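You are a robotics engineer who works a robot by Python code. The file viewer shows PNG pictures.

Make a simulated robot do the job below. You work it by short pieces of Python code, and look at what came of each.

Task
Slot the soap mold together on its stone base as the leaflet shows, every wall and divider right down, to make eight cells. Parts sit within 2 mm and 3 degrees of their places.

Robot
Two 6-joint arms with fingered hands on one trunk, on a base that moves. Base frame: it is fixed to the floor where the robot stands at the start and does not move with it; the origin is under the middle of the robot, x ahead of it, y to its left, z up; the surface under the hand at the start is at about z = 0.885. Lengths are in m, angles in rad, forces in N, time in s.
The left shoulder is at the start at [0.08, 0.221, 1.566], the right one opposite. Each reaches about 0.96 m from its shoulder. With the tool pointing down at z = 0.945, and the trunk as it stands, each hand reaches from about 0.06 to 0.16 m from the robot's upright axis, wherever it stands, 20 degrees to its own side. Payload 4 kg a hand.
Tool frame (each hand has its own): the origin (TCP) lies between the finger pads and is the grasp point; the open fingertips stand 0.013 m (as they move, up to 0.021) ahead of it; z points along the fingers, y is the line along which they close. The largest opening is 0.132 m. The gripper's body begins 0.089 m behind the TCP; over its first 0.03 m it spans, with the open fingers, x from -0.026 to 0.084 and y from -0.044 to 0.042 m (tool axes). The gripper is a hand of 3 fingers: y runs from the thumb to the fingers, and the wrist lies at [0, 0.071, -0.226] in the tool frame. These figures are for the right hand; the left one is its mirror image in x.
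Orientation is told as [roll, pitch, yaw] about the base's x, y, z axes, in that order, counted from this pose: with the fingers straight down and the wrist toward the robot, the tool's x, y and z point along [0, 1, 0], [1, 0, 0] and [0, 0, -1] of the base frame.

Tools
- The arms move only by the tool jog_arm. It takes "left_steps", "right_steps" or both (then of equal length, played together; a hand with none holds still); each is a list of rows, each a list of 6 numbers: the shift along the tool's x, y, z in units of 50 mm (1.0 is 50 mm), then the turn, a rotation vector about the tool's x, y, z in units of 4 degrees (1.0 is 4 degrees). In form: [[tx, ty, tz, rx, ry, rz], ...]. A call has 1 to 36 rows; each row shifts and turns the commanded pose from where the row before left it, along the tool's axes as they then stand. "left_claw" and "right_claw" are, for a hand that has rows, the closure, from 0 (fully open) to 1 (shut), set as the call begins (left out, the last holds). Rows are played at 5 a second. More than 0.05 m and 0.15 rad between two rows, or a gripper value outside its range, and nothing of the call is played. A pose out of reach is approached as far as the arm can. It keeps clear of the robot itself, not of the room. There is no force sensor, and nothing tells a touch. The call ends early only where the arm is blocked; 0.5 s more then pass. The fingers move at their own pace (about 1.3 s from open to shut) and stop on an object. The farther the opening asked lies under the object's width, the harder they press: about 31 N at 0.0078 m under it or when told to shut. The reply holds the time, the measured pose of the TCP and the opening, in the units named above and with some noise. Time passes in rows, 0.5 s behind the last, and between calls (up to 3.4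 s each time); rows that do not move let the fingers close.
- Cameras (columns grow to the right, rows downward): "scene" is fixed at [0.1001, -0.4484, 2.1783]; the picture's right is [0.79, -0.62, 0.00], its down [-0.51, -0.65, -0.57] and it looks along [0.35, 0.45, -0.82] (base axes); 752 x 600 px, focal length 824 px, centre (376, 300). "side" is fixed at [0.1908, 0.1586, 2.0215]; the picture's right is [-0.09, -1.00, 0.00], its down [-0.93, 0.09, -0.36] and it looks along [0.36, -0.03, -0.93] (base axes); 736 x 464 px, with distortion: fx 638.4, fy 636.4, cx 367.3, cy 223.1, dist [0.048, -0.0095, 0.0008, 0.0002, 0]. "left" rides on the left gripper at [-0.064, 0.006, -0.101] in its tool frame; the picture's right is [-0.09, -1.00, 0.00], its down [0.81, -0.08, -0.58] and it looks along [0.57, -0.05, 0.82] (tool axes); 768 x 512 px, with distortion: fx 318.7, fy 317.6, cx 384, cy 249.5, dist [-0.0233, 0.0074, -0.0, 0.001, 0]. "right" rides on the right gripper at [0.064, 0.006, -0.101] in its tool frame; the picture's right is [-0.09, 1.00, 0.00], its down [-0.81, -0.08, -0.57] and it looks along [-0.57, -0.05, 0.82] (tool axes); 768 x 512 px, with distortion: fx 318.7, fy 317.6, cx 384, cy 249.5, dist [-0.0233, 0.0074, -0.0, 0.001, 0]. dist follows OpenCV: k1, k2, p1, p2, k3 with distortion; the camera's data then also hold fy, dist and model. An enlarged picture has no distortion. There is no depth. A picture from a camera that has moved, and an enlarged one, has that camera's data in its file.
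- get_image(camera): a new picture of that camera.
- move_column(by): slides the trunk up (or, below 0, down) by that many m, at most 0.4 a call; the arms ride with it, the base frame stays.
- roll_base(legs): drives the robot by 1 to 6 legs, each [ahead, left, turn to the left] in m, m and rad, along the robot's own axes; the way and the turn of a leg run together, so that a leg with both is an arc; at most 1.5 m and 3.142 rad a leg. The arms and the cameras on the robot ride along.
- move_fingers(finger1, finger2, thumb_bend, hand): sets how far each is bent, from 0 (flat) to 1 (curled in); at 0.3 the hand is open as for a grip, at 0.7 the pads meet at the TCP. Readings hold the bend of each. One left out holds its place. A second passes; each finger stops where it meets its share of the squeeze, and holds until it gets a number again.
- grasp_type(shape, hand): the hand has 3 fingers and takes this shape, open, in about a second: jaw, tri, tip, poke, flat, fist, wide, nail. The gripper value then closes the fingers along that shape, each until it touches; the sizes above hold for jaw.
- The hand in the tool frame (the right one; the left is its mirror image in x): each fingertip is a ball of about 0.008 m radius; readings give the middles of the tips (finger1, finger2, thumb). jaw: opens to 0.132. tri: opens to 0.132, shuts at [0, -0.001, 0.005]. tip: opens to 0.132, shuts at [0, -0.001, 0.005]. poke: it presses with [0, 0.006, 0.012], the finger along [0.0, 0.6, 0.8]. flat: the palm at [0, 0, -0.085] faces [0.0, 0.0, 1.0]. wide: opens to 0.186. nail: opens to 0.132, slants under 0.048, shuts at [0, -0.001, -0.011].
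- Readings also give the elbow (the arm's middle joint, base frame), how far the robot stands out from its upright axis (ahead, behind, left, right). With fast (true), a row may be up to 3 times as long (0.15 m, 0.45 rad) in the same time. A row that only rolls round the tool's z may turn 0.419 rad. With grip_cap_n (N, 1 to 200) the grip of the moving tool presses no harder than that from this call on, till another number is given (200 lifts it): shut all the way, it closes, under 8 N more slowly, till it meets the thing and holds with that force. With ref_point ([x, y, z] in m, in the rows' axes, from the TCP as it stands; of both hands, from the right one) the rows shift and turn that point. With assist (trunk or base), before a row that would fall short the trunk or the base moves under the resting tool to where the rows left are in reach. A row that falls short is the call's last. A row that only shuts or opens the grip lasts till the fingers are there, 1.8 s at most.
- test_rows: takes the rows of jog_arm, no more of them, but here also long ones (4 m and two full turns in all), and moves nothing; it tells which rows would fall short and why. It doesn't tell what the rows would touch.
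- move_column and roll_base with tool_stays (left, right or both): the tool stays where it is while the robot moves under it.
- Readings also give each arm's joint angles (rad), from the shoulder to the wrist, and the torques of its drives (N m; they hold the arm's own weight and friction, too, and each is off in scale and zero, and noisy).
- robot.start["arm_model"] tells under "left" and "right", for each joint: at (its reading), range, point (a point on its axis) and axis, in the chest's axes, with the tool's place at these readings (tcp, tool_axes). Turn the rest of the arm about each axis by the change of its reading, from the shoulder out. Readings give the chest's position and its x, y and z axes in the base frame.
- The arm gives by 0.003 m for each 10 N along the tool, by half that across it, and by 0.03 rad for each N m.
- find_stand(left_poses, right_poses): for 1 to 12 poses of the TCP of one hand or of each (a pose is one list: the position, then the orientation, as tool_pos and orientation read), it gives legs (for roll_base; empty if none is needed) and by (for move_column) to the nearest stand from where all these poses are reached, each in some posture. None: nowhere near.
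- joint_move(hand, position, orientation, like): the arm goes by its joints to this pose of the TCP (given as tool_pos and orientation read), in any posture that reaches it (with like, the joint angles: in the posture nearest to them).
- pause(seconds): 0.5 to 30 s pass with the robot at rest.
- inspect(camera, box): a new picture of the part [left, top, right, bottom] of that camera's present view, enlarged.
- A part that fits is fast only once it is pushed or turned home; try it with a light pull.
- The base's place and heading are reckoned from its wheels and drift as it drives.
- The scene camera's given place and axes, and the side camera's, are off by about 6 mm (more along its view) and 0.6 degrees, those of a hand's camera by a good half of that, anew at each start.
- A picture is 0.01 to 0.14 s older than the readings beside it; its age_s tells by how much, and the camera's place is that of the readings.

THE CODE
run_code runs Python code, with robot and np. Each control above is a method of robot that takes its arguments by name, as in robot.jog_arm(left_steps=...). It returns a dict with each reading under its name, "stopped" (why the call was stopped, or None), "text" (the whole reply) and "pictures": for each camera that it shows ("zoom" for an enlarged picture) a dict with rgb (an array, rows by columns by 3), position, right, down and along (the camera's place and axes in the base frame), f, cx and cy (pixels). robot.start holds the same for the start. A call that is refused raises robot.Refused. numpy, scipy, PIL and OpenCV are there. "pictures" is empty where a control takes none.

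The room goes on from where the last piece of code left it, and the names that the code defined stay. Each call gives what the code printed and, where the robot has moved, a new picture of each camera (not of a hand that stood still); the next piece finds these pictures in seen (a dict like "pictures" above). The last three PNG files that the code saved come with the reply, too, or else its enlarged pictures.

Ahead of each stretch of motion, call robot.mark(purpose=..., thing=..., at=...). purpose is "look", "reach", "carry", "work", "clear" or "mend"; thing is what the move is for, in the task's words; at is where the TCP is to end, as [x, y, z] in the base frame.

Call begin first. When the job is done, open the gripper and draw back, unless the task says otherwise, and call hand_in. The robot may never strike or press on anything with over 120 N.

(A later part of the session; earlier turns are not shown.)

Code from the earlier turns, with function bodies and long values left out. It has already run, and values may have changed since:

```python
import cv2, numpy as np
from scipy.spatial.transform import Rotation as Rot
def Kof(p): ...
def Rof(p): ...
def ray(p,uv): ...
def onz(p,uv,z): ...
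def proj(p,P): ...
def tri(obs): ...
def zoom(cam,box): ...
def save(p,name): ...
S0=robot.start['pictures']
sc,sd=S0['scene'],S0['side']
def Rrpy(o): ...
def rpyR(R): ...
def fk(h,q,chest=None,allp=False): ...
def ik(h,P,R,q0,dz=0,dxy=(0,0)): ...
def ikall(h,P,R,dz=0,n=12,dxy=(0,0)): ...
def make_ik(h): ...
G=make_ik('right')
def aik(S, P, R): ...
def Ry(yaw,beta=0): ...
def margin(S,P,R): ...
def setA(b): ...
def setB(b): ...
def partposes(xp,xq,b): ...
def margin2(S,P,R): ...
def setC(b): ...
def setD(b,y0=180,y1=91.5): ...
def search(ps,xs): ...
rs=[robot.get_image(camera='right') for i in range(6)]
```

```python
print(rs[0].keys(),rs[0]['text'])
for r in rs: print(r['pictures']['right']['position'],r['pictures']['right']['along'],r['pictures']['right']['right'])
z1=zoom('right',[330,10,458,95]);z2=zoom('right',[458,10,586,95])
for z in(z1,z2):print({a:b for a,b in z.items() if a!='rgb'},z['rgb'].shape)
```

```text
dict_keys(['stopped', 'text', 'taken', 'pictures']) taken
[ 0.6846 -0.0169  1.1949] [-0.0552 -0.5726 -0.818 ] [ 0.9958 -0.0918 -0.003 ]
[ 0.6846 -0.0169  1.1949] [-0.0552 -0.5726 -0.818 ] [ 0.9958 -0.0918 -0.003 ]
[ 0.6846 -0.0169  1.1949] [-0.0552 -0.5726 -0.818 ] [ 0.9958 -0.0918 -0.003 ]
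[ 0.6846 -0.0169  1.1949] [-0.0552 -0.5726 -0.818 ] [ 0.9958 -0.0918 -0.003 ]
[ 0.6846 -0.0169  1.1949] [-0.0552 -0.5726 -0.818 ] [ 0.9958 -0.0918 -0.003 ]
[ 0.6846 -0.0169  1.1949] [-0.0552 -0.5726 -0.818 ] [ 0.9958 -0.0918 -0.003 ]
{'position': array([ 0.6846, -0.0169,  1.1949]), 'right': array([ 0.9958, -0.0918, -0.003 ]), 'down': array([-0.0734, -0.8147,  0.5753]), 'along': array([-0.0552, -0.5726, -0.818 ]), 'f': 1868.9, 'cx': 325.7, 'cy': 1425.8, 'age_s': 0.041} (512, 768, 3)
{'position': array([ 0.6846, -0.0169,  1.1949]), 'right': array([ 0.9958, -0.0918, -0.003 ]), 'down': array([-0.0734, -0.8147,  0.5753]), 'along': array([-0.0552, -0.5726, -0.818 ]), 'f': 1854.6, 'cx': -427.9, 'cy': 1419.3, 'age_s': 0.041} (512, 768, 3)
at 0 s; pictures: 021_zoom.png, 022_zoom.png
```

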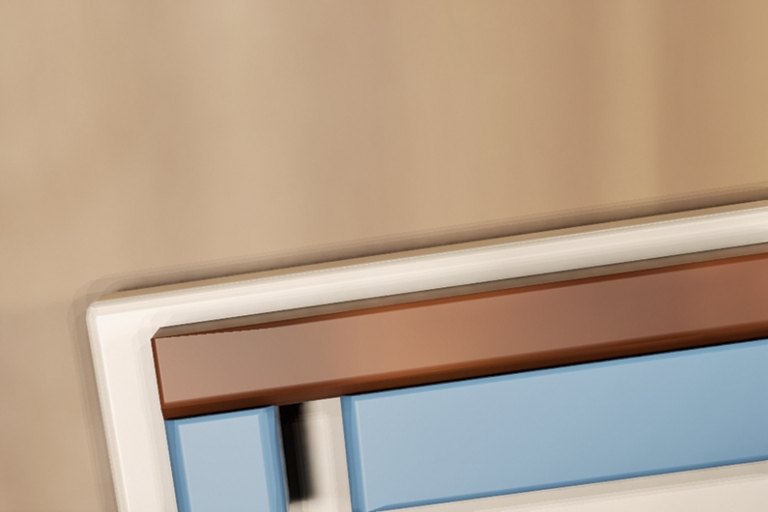

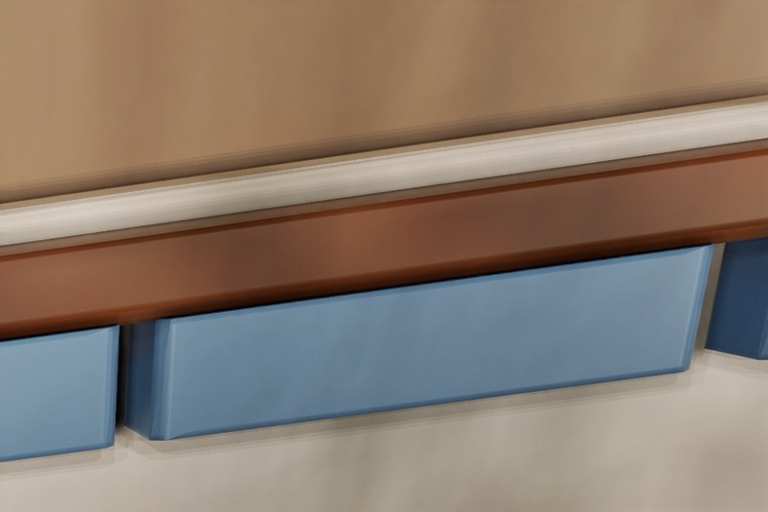

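```python
SZ={'right':(768,512),'left':(768,512),'scene':(752,600),'side':(736,464)}
CAM0={k:{a:b for a,b in v.items() if a!='rgb'} for k,v in S0.items()}
def mosaic(cam,box,k=5.0):
    W,H=SZ[cam];tw,th=W/k,H/k
    l,t,r,b=box;l=max(l,0);t=max(t,0);r=min(r,W);b=min(b,H)
    nx=max(1,int(np.ceil((r-l-tw)/(tw*.85)))+1);ny=max(1,int(np.ceil((b-t-th)/(th*.85)))+1)
    xs=np.linspace(l,r-tw,nx) if nx>1 else [np.clip((l+r-tw)/2,0,W-tw)]
    ys=np.linspace(t,b-th,ny) if ny>1 else [np.clip((t+b-th)/2,0,H-th)]
    tiles=[zoom(cam,[int(x),int(y),int(x+tw),int(y+th)]) for y in ys for x in xs]
    f=CAM0[cam]['f']*k
    ext=np.array([[(-z['cx'])/z['f'],(-z['cy'])/z['f'],(z['rgb'].shape[1]-1-z['cx'])/z['f'],(z['rgb'].shape[0]-1-z['cy'])/z['f']] for z in tiles])
    x0,y0,x1,y1=ext[:,0].min(),ext[:,1].min(),ext[:,2].max(),ext[:,3].max()
    cx,cy=-x0*f,-y0*f;w,h=int((x1-x0)*f)+1,int((y1-y0)*f)+1
    acc=np.zeros((h,w,3),np.float32);ws=np.zeros((h,w),np.float32)
    for z in tiles:
        s=f/z['f'];M=np.array([[s,0,cx-s*z['cx']],[0,s,cy-s*z['cy']]])
        hh,ww=z['rgb'].shape[:2]
        wt=(np.minimum(np.arange(hh),np.arange(hh)[::-1])[:,None]*np.minimum(np.arange(ww),np.arange(ww)[::-1])[None]).astype(np.float32)/1e4
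        wt=wt**2
        a=cv2.warpAffine(z['rgb'].astype(np.float32),M,(w,h),flags=cv2.INTER_CUBIC,borderMode=cv2.BORDER_REPLICATE);m=cv2.warpAffine(wt,M,(w,h))
        acc+=a*m[...,None];ws+=m
    img=np.clip(acc/np.maximum(ws,1e-12)[...,None],0,255).astype(np.uint8)
    z=tiles[0]
    return dict(rgb=img,position=z['position'],right=z['right'],down=z['down'],along=z['along'],f=f,cx=cx,cy=cy,cam=cam)
M={}
M['r0']=mosaic('right',[330,10,630,340],5)
M['sc_stone0']=mosaic('scene',[480,325,710,535],6)
M['sc_parts0']=mosaic('scene',[220,200,450,400],6)
M['sd_parts0']=mosaic('side',[180,150,360,345],6)
M['sd_stone0']=mosaic('side',[415,95,590,215],6)
for k,v in M.items(): print(k,v['rgb'].shape)
save(M['sc_parts0'],'a.png');save(M['sd_parts0'],'b.png');save(M['sc_stone0'],'c.png')
```

```text
r0 (1680, 1530, 3)
sc_stone0 (1263, 1380, 3)
sc_parts0 (1203, 1380, 3)
sd_parts0 (1171, 1092, 3)
sd_stone0 (721, 1061, 3)
at 0 s; pictures: a.png, b.png, c.png
```

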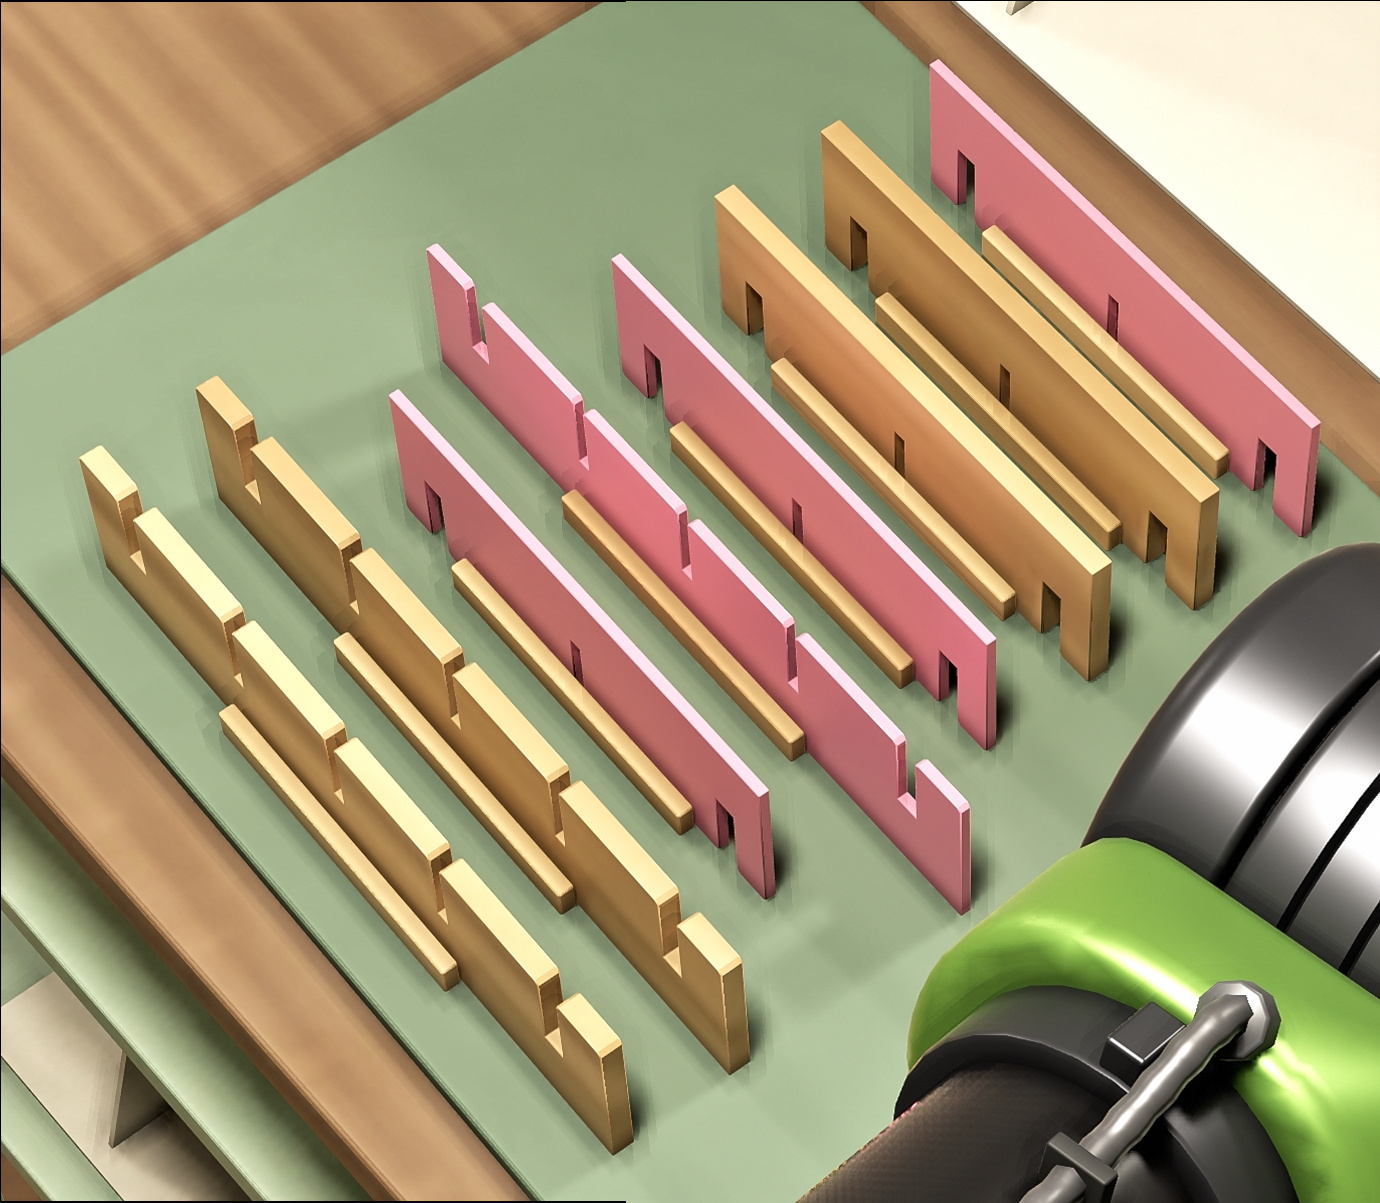

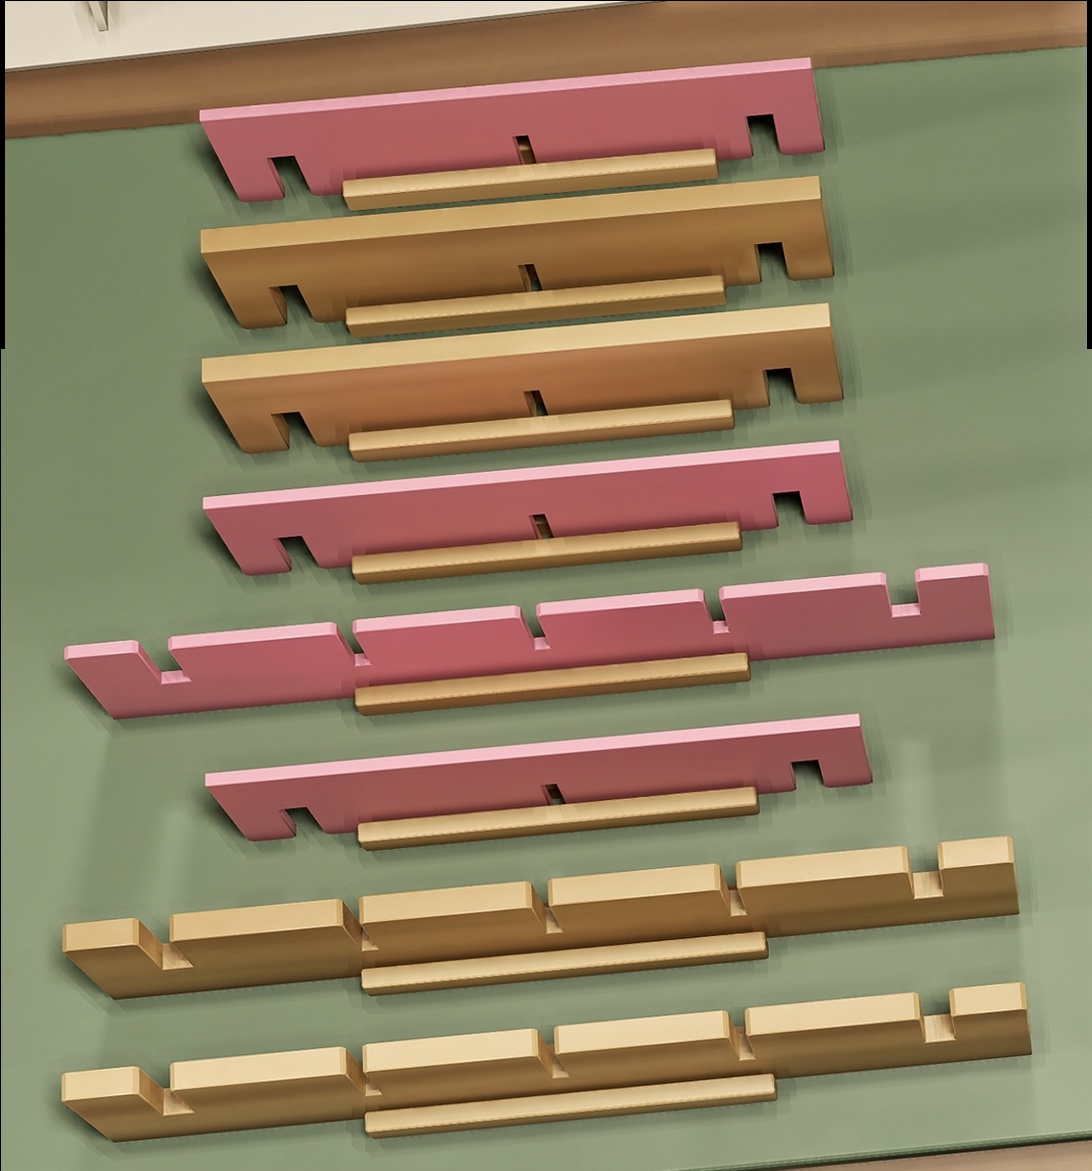

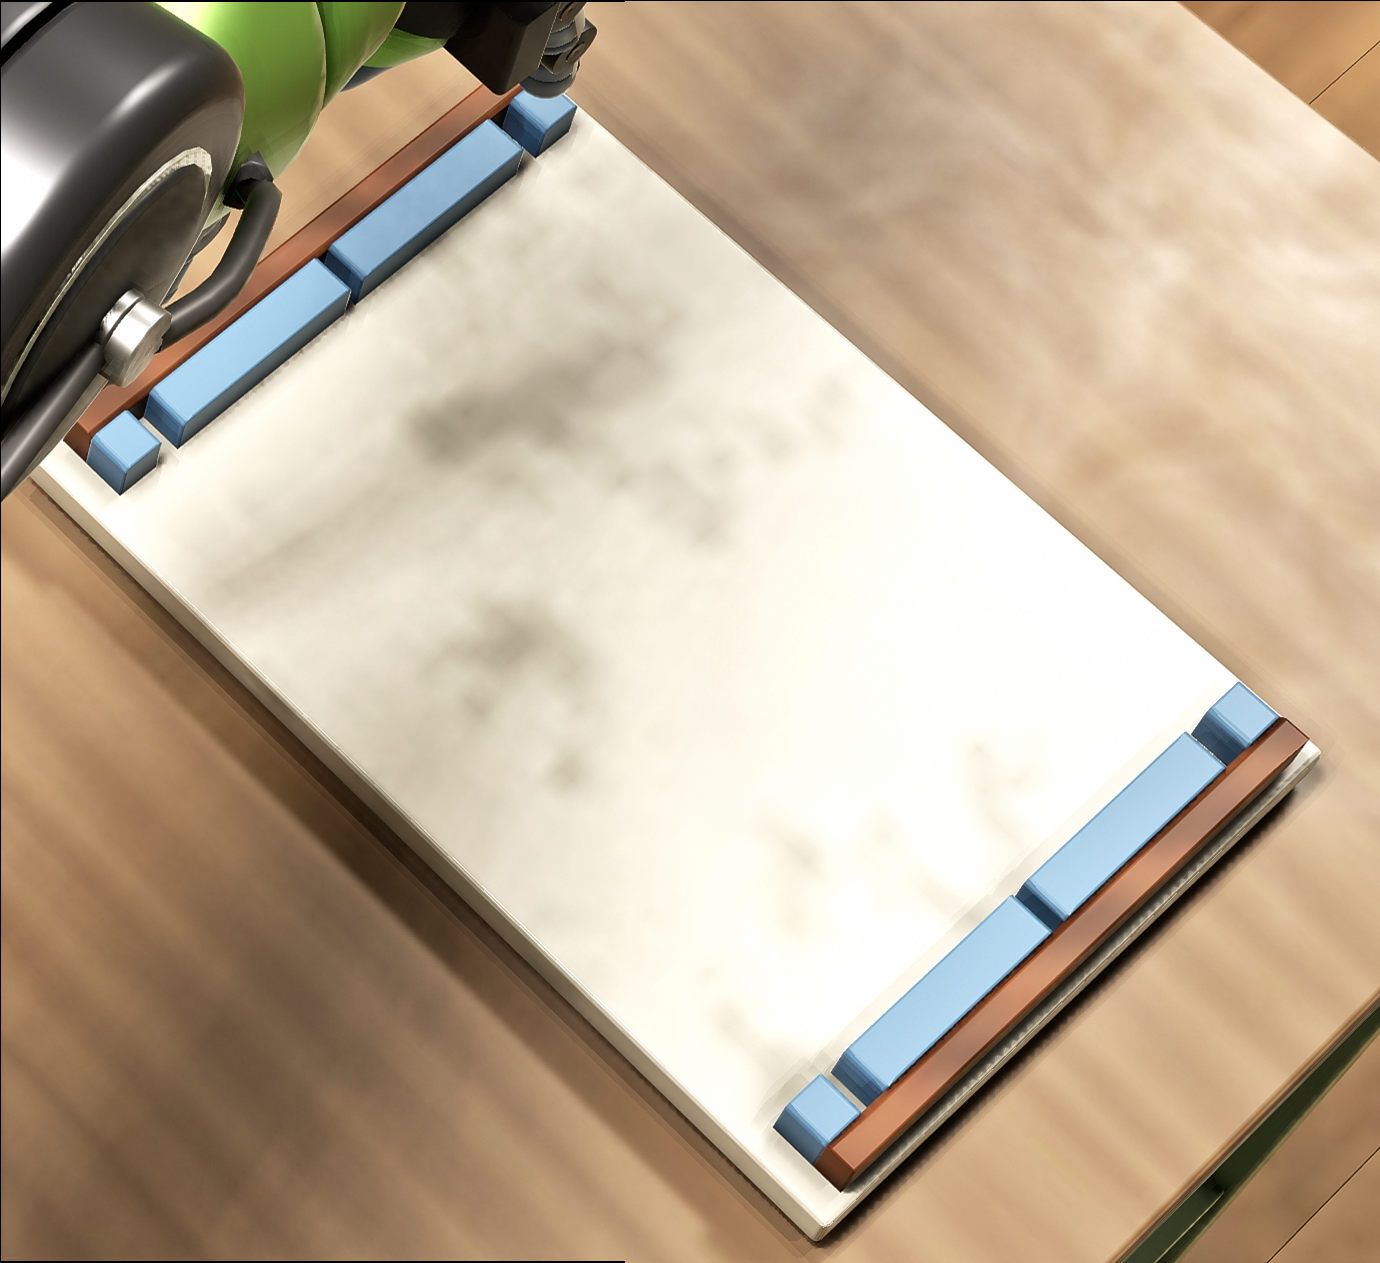

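```python
ST=robot.start
def upd(r):
    global ST
    ST=r
    if r.get('stopped'): print('STOPPED',r['stopped'])
    return r
def show(r=None):
    r=r or ST
    for k in ['time_s','right_tool_pos','right_orientation','right_finger_gap','right_joint angles','right_joint torques','robot x, y, heading','chest position']: print(k,r[k])
def leg_to(x,y,th):
    x0,y0,t0=ST['robot x, y, heading'];d=np.array([x-x0,y-y0]);c,s=np.cos(t0),np.sin(t0)
    d=np.array([c*d[0]+s*d[1],-s*d[0]+c*d[1]]);a=th-t0
    if abs(a)>1e-4:
        V=np.array([[np.sin(a),-(1-np.cos(a))],[1-np.cos(a),np.sin(a)]])/a;d=np.linalg.solve(V,d)
    return [float(d[0]),float(d[1]),float(a)]
robot.mark(purpose='look',thing='leaflet',at=[0.56,0.42,1.093])
r=upd(robot.roll_base(legs=[leg_to(0.025,0.0,np.radians(45))]))
print(r['text'])
```

```text
time_s: 2.4
left_tool_pos: [-0.1719, 0.87, 1.1921]
left_orientation: [-0.005, 0.001, 0.771]
left_finger_gap: 0.1319
left_shape: jaw
left_bend: [0.3, 0.3, 0.3]
left_fingertips: [[-0.0124, 0.0739, 0.005], [0.0119, 0.0745, 0.0046], [-0.0009, -0.0749, 0.0042]]
left_joint angles: [0.878, 1.173, 0.0, 0.412, -0.574, -2.007, -1.012]
left_joint torques: [-3.98, 27.4, -1.18, 9.16, -0.67, -0.7, -0.15]
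left_elbow: [-0.0972, 0.5725, 1.4532]
right_tool_pos: [0.5677, 0.4138, 1.0942]
right_orientation: [-0.003, 0.004, 0.77]
right_finger_gap: 0.1319
right_shape: jaw
right_bend: [0.3, 0.3, 0.3]
right_fingertips: [[0.0121, 0.0736, 0.0046], [-0.0119, 0.0737, 0.0053], [0.0001, -0.0748, 0.0041]]
right_joint angles: [-0.204, 1.131, 0.0, 0.199, 0.145, -2.014, 0.22]
right_joint torques: [1.18, 22.19, 0.64, 7.04, 0.41, -0.55, -0.23]
right_elbow: [0.4363, 0.1922, 1.4411]
trunk travel left (down, up): [-0.818, 0.022]
robot x, y, heading: [0.0245, -0.0002, 0.769]
stands out: [0.81, 0.29, 0.821, 0.301]
chest position: [0.0274, 0.0067, 1.5663]
chest axes: [[0.7178, 0.6962, -0.0037], [-0.6962, 0.7178, -0.003], [0.0006, 0.0047, 1.0]]
at 2 s; pictures: scene, right, left, side
```

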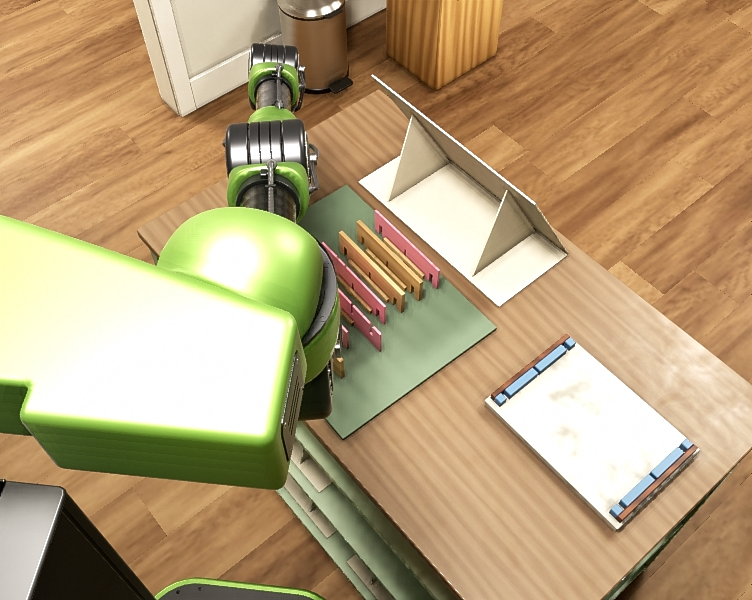

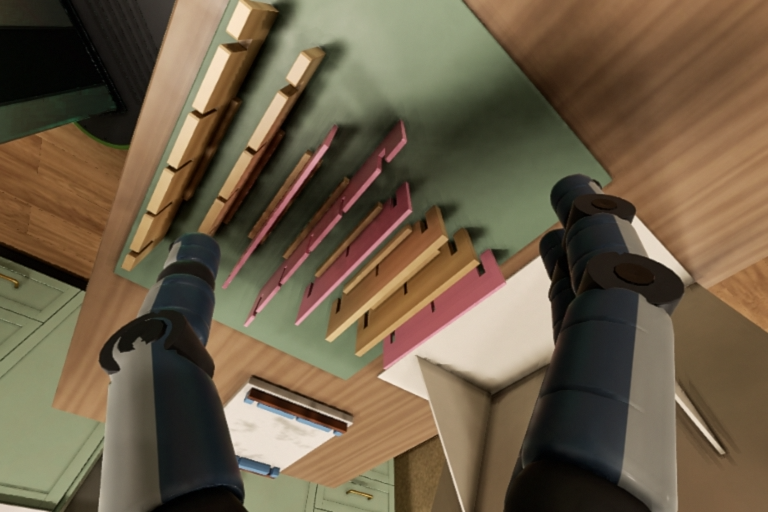

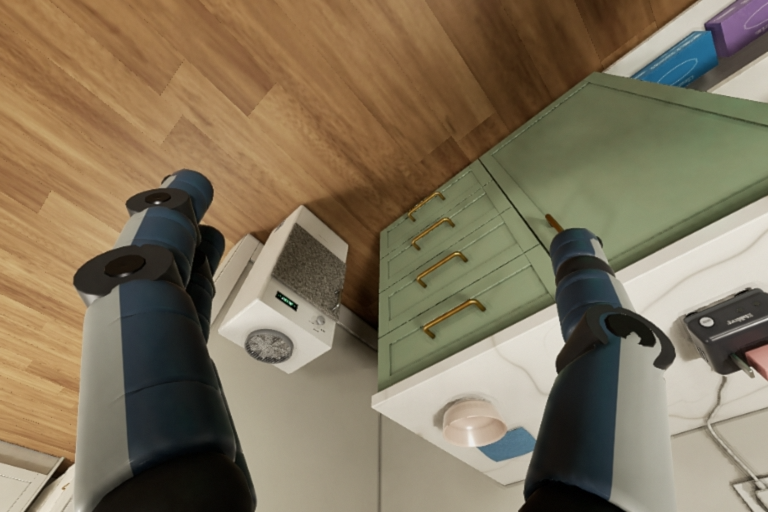

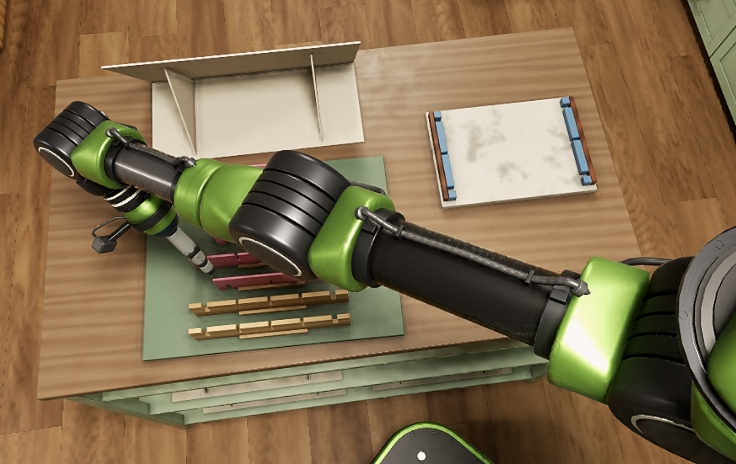

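```python
M['sc_stone']=mosaic('scene',[478,325,710,535],6)
M['sd_stone']=mosaic('side',[415,88,605,215],6)
M['r1']=mosaic('right',[110,0,520,380],4)
M['r1s']=mosaic('right',[215,370,365,485],6)
for z in [0.15,0.25,0.35]: print(z,onz(sd,[(420,423),(372,463),(493,463)],z).round(3).tolist(),onz(sc,[(185,580),(310,592),(157,599)],z).round(3).tolist())
save(M['sc_stone'],'a.png');save(M['sd_stone'],'b.png');save(M['r1'],'c.png')
```

```text
0.15 [[0.309, -0.0, 0.15], [0.218, 0.143, 0.15], [0.188, -0.185, 0.15]] [[0.097, 0.296, 0.15], [0.318, 0.085, 0.15], [0.021, 0.299, 0.15]]
0.25 [[0.303, 0.008, 0.25], [0.217, 0.144, 0.25], [0.189, -0.166, 0.25]] [[0.097, 0.259, 0.25], [0.308, 0.059, 0.25], [0.025, 0.262, 0.25]]
0.35 [[0.296, 0.017, 0.35], [0.215, 0.145, 0.35], [0.189, -0.148, 0.35]] [[0.097, 0.223, 0.35], [0.297, 0.033, 0.35], [0.029, 0.225, 0.35]]
at 2 s; pictures: a.png, b.png, c.png
```

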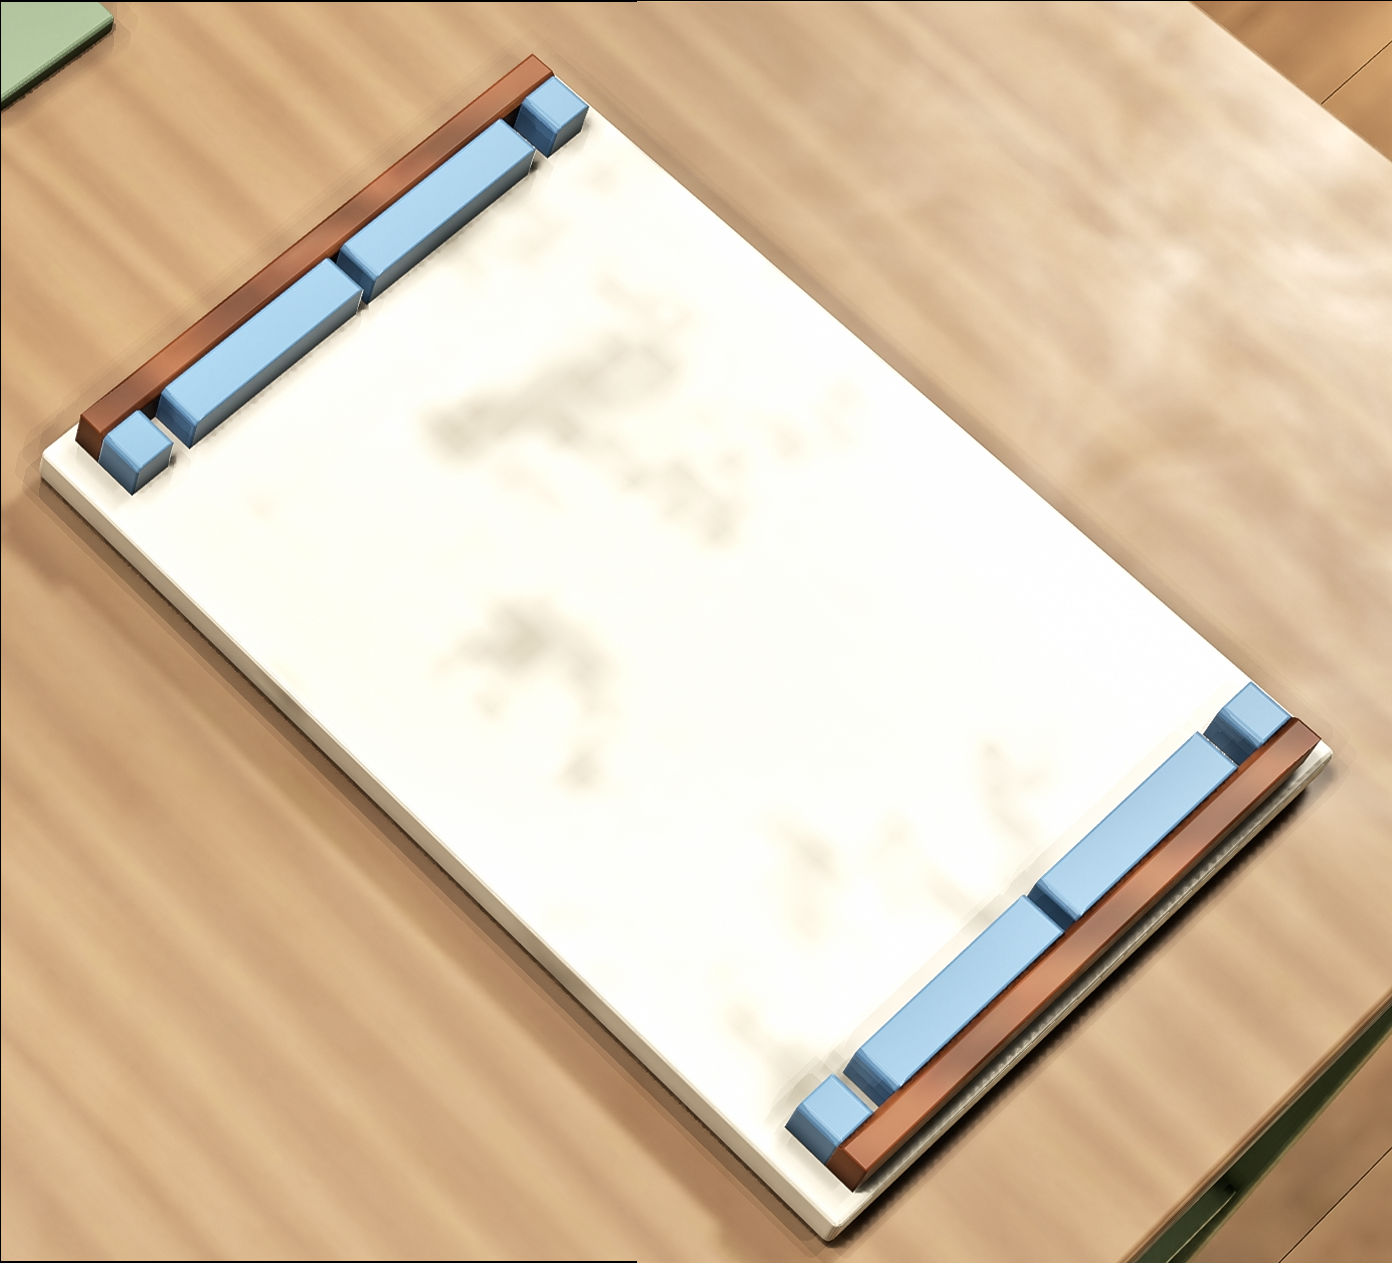

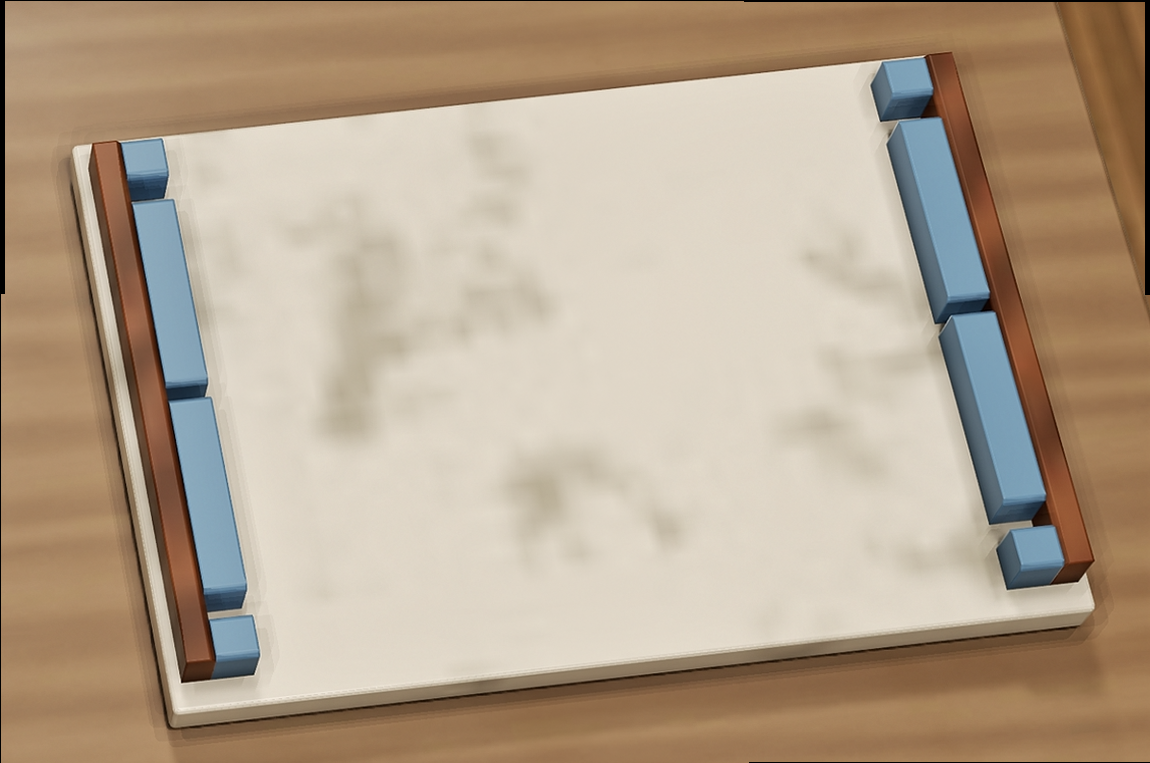

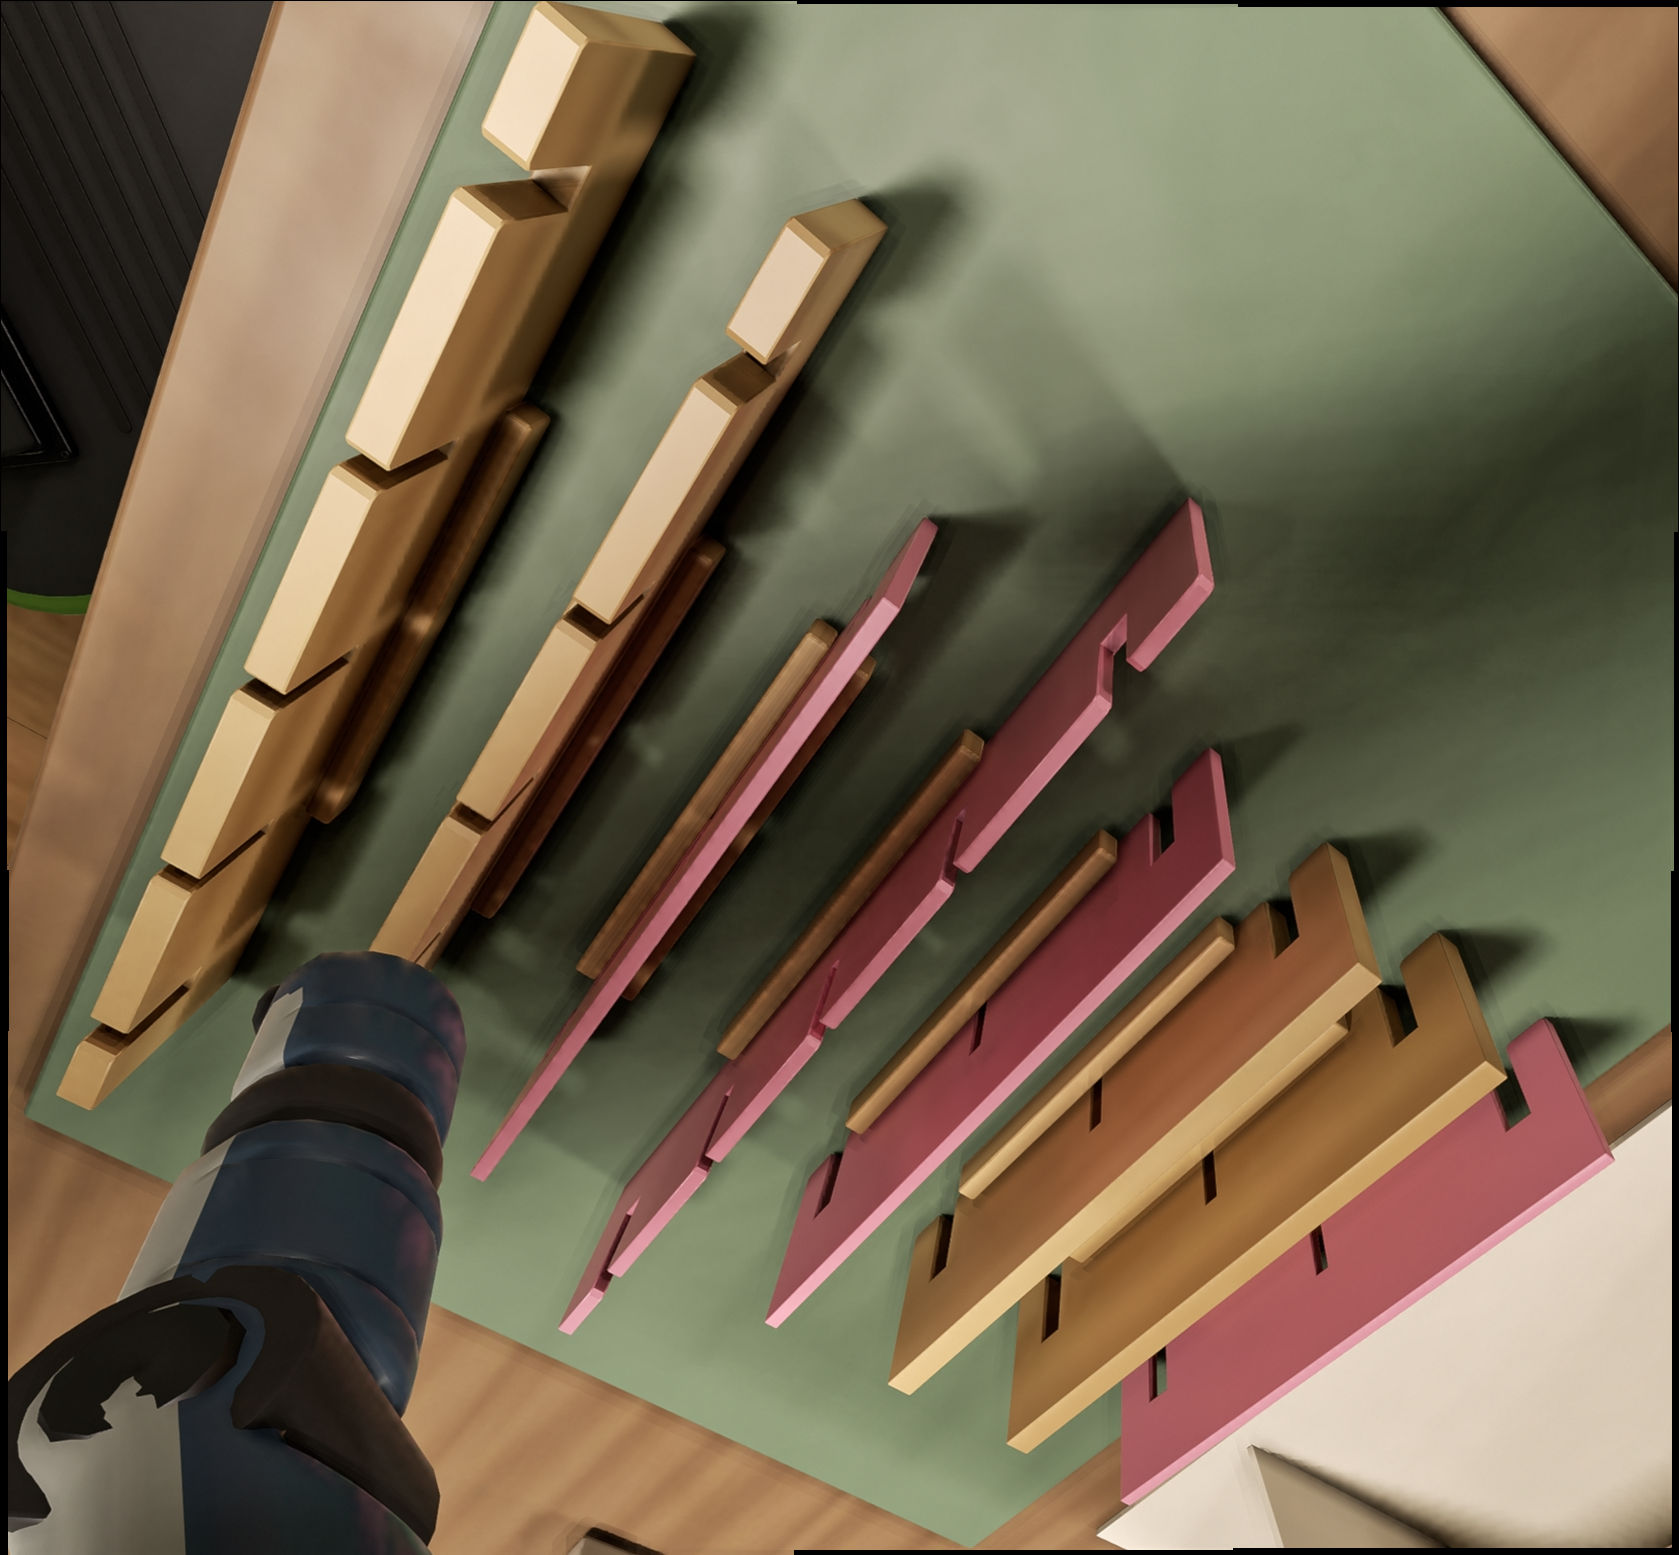

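```python
from scipy.spatial.transform import Slerp
def meas(r=None):
    r=r or ST
    return np.array(r['right_tool_pos']),Rrpy(r['right_orientation'])
def chest(r=None):
    r=r or ST
    return np.array(r['chest position']),np.array(r['chest axes']).T
def shoulder(r=None):
    c,A=chest(r);return c+A@G['sh']
def rv(Ra,Rb): return Rot.from_matrix(Ra.T@Rb).as_rotvec()
def dense(wps,rad=0.0,n=60):
    # wps: list of (P,R); corners rounded by rad (m)
    P=np.array([w[0] for w in wps],float);RR=Rot.from_matrix([w[1] for w in wps])
    sl=Slerp(np.arange(len(wps)),RR);L=np.maximum(np.linalg.norm(np.diff(P,axis=0),axis=1),1e-6)
    def at(u):
        i=min(int(u),len(wps)-2);return P[i]+(P[i+1]-P[i])*(u-i)
    rads=[rad]*len(wps) if np.isscalar(rad) else rad
    us=np.linspace(0,len(wps)-1,n*(len(wps)-1)+1);out=[]
    for u in us:
        p=at(u);R=sl(u).as_matrix();k=int(round(u))
        if 0<k<len(wps)-1 and rads[k]>0:
            a=min(rads[k]/L[k-1],.5);b=min(rads[k]/L[k],.5)
            if k-a<u<k+b:
                t=.5*(u-(k-a))/a if u<k else .5+.5*(u-k)/b
                p=(1-t)**2*at(k-a)+2*t*(1-t)*P[k]+t*t*at(k+b)
                Rk=RR[k].as_matrix()
                R=Rk@Rot.from_rotvec((1-t)**2*rv(Rk,sl(k-a).as_matrix())+t*t*rv(Rk,sl(k+b).as_matrix())).as_matrix()
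        out.append((p,R))
    return out
def timed(dn,v=0.04,w=0.13,ease=2):
    c=[0]
    for (p0,R0_),(p1,R1) in zip(dn[:-1],dn[1:]):
        c.append(c[-1]+max(np.linalg.norm(p1-p0)/v,np.linalg.norm(rv(R0_,R1))/w,1e-9))
    c=np.array(c);T=c[-1]
    n=1
    while True:
        sp=np.array([min(1,(i+1)/(ease+1),(n-i)/(ease+1)) for i in range(n)])
        if sp.sum()>=T: break
        n+=1
    s=np.cumsum(sp)/sp.sum()*T;out=[dn[0]]
    for x in s:
        i=min(np.searchsorted(c,x,side='right')-1,len(c)-2);t=(x-c[i])/(c[i+1]-c[i])
        out.append((dn[i][0]+(dn[i+1][0]-dn[i][0])*t,dn[i][1]@Rot.from_rotvec(rv(dn[i][1],dn[i+1][1])*t).as_matrix()))
    return out
def torows(ps):
    return [np.r_[R0_.T@(p1-p0)/0.05,np.degrees(rv(R0_,R1))/4].round(5).tolist() for (p0,R0_),(p1,R1) in zip(ps[:-1],ps[1:])]
def report(ps,S=None,every=1):
    S=shoulder() if S is None else S
    for i,(p,R) in enumerate(ps):
        if i%every and i!=len(ps)-1: continue
        a=aik(S,p,R)
        print(i,p.round(3),'--' if a is None else 'az %.2f q4 %.2f q5 %.2f q6 %.2f q7 %.2f D %.3f E %s'%(a['az'],a['q4'],a['q5'],a['q6'],a['q7'],a['D'],a['E'].round(2)))
CMD=meas()
Pl=np.array([0.965,0.085,1.29]);Rl=Ry(178)
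ps=timed(dense([CMD,(np.array([0.66,0.31,1.12]),Ry(105)),(Pl,Rl)],rad=0.08))
report(ps,every=2)
rows=torows(ps);print(len(rows),robot.test_rows(right_steps=rows)['text'])
```

```text
0 [0.568 0.414 1.094] --
2 [0.579 0.401 1.097] --
4 [0.601 0.377 1.103] az 0.95 q4 0.52 q5 -0.16 q6 -2.19 q7 -0.25 D 0.712 E [0.43 0.17 1.39]
6 [0.623 0.352 1.11 ] az 0.92 q4 0.72 q5 -0.38 q6 -2.21 q7 -0.61 D 0.698 E [0.43 0.15 1.36]
8 [0.65  0.325 1.119] az 0.89 q4 0.89 q5 -0.57 q6 -2.17 q7 -0.98 D 0.680 E [0.43 0.13 1.34]
10 [0.685 0.293 1.135] az 0.83 q4 1.03 q5 -0.70 q6 -2.06 q7 -1.33 D 0.661 E [0.43 0.11 1.32]
12 [0.737 0.253 1.163] az 0.73 q4 1.14 q5 -0.74 q6 -1.91 q7 -1.67 D 0.645 E [0.45 0.09 1.32]
14 [0.794 0.211 1.195] az 0.62 q4 1.18 q5 -0.69 q6 -1.74 q7 -1.97 D 0.639 E [0.47 0.07 1.33]
16 [0.851 0.169 1.226] az 0.51 q4 1.16 q5 -0.58 q6 -1.58 q7 -2.26 D 0.642 E [0.5  0.05 1.34]
18 [0.908 0.127 1.258] az 0.39 q4 1.06 q5 -0.41 q6 -1.43 q7 -2.54 D 0.658 E [0.54 0.02 1.38]
20 [0.955 0.092 1.285] az 0.30 q4 0.88 q5 -0.25 q6 -1.30 q7 -2.78 D 0.681 E [ 0.57 -0.    1.42]
21 [0.965 0.085 1.29 ] az 0.28 q4 0.83 q5 -0.21 q6 -1.27 q7 -2.83 D 0.686 E [ 0.57 -0.    1.43]
21 right hand would fall short: row 3, 4, 5, 6, 7, 8, 9, 10, 11, 12, 13, 14, 15, 16, 17, 18, 19, 20, 21 (row 3: joint 3 at its end (1 is at the shoulder); short by 0.009 m and 0.07 rad; another posture of the arm reaches the last pose; with assist the robot looks for a place from which the rows are in reach)
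right fingertips at the last pose, as now bent (base frame): [[0.89, 0.07, 1.287], [0.891, 0.094, 1.287], [1.039, 0.077, 1.288]]
at 2 s; pictures: scene, side
```

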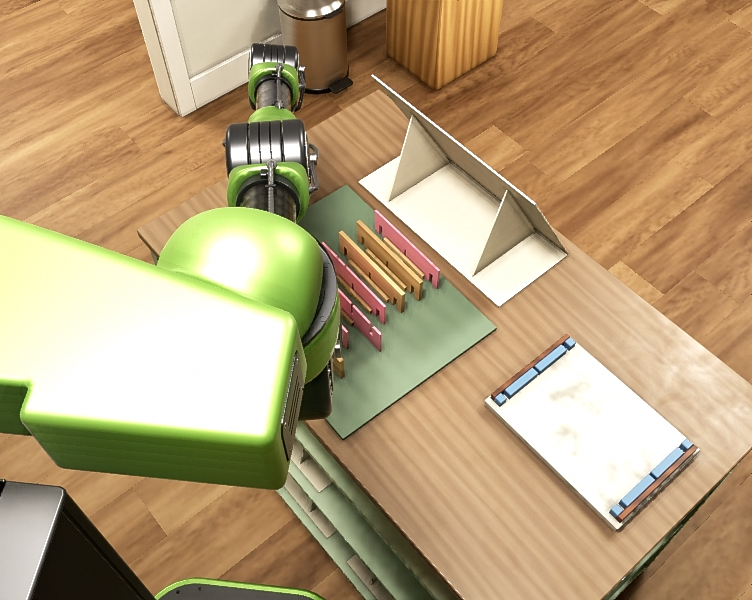

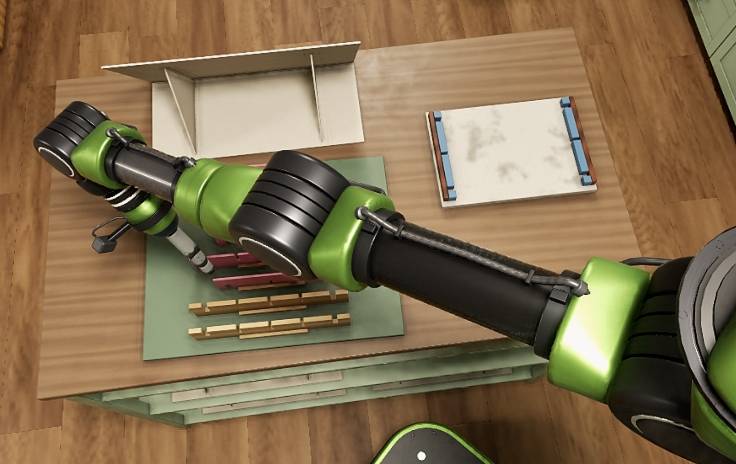

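```python
def qof(P,R,r=None):
    c,A=chest(r)
    a=aik(G['sh'],A.T@(np.array(P)-c),A.T@R)
    return np.array([G['at'][0]-(a['az']-G['az0']),a['q2'],0,a['q4'],a['q5'],a['q6'],a['q7']])
def jdense(A_,B_,qa=None,qb=None,n=80):
    qa=qof(*A_) if qa is None else np.array(qa);qb=qof(*B_) if qb is None else qb
    ch=chest();pa,Ra=fk('right',qa,ch);pb,Rb=fk('right',qb,ch);out=[]
    for t in np.linspace(0,1,n):
        p,R=fk('right',qa+(qb-qa)*t,ch)
        p=p+(1-t)*(A_[0]-pa)+t*(B_[0]-pb)
        R=R@Rot.from_rotvec((1-t)*rv(Ra,A_[1])+t*rv(Rb,B_[1])).as_matrix()
        u,s,vt=np.linalg.svd(R);out.append((p,u@vt))
    return out
ps=timed(jdense(CMD,(Pl,Rl),qa=ST['right_joint angles']))
report(ps,every=2)
for p,R in ps[::2]: print(np.degrees(rpyR(R)).round(0),end='')
rows=torows(ps);print(len(rows),robot.test_rows(right_steps=rows)['text'])
```

```text
0 [0.568 0.414 1.094] --
2 [0.587 0.423 1.099] --
4 [0.626 0.436 1.114] --
6 [0.665 0.439 1.133] --
8 [0.702 0.432 1.155] az 0.76 q4 0.26 q5 0.03 q6 -1.70 q7 -0.75 D 0.721 E [0.5  0.15 1.46]
10 [0.738 0.414 1.177] az 0.69 q4 0.40 q5 -0.00 q6 -1.68 q7 -1.03 D 0.718 E [0.51 0.13 1.45]
12 [0.773 0.386 1.196] az 0.63 q4 0.48 q5 -0.04 q6 -1.62 q7 -1.31 D 0.714 E [0.52 0.11 1.44]
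14 [0.808 0.347 1.214] az 0.56 q4 0.56 q5 -0.07 q6 -1.56 q7 -1.60 D 0.710 E [0.54 0.09 1.44]
16 [0.842 0.3   1.229] az 0.50 q4 0.63 q5 -0.10 q6 -1.49 q7 -1.88 D 0.706 E [0.55 0.07 1.44]
18 [0.878 0.245 1.243] az 0.43 q4 0.69 q5 -0.13 q6 -1.43 q7 -2.16 D 0.701 E [0.56 0.05 1.43]
20 [0.914 0.184 1.259] az 0.37 q4 0.75 q5 -0.17 q6 -1.36 q7 -2.44 D 0.695 E [0.56 0.03 1.43]
22 [0.949 0.118 1.279] az 0.31 q4 0.81 q5 -0.20 q6 -1.30 q7 -2.70 D 0.689 E [0.57 0.   1.43]
24 [0.965 0.085 1.29 ] az 0.28 q4 0.83 q5 -0.21 q6 -1.27 q7 -2.83 D 0.686 E [ 0.57 -0.    1.43]
[-0.  0. 44.][ 4. -4. 48.][ 11. -12.  57.][ 14. -21.  67.][ 13. -30.  79.][  8. -36.  94.][ -0. -38. 111.][ -8. -36. 129.][-13. -29. 144.][-14. -21. 156.][-11. -12. 165.][ -4.  -4. 174.][  0.   0. 178.]24 every row is in reach
right fingertips at the last pose, as now bent (base frame): [[0.89, 0.07, 1.286], [0.891, 0.094, 1.286], [1.039, 0.077, 1.288]]
at 2 s; pictures: scene, side
```

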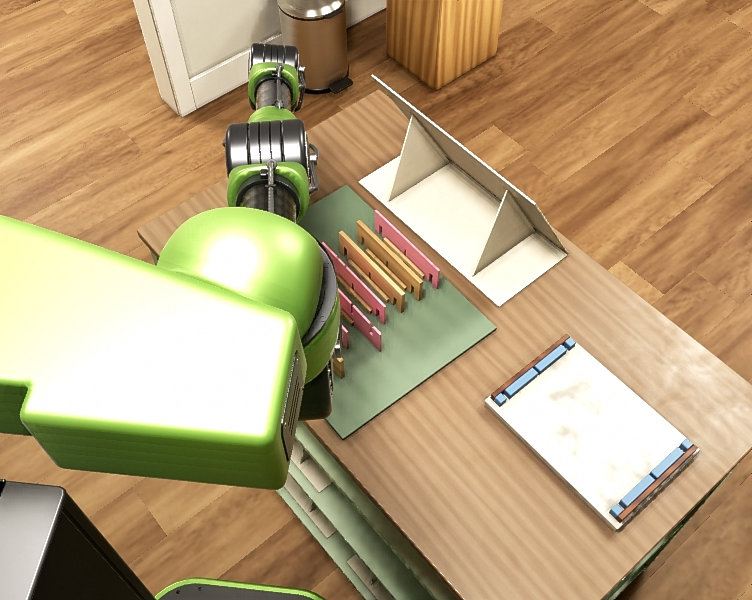

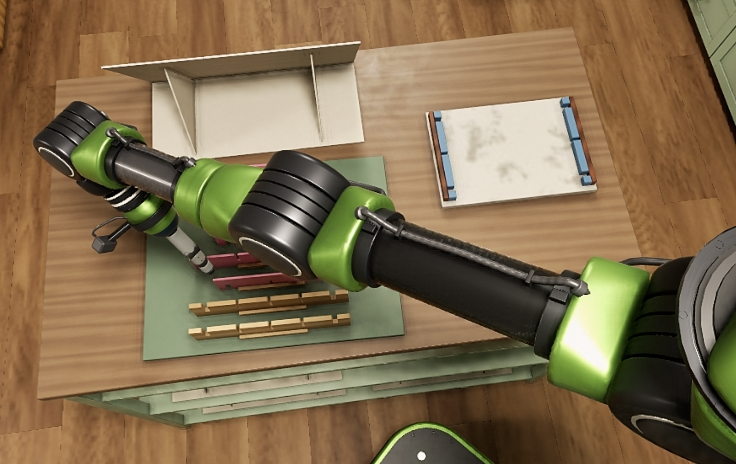

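```python
HP=np.array([[0.012,0.074,0.005],[-0.012,0.074,0.005],[0,-0.075,0.004],[0.064,0.006,-0.101],[0.09,0.006,-0.11],[0,0.08,-0.05],[0,-0.08,-0.05]])
def leafdist(ps):
    e=np.linspace([0.859,0.532,1.135],[0.871,0.107,1.135],60)
    return min(np.linalg.norm((p+HP@R.T)[:,None]-e[None],axis=2).min() for p,R in ps)
print(leafdist(ps))
LOG=[]
def play(ps,claw=None,**kw):
    global CMD
    rows=torows(ps)
    t=robot.test_rows(right_steps=rows)['text']
    if 'every row is in reach' not in t: print(t);raise RuntimeError('reach')
    if claw is not None: kw['right_claw']=claw
    r=upd(robot.jog_arm(right_steps=rows,**kw))
    CMD=ps[-1];p,R=meas()
    print('t',r['time_s'],'pos',p,'err mm',((p-CMD[0])*1e3).round(1),'rot err deg',np.degrees(CMD[1]@rv(CMD[1],R)).round(2),'gap',r['right_finger_gap'],'chest z',r['chest position'][2])
    LOG.append((CMD,{k:v for k,v in r.items() if k!='pictures'}))
    return r
if leafdist(ps)>0.05:
    robot.mark(purpose='look',thing='leaflet',at=Pl.tolist())
    r=play(ps);show()
```

```text
0.03806781640479019
at 2 s; pictures: none, as the robot has not moved
```

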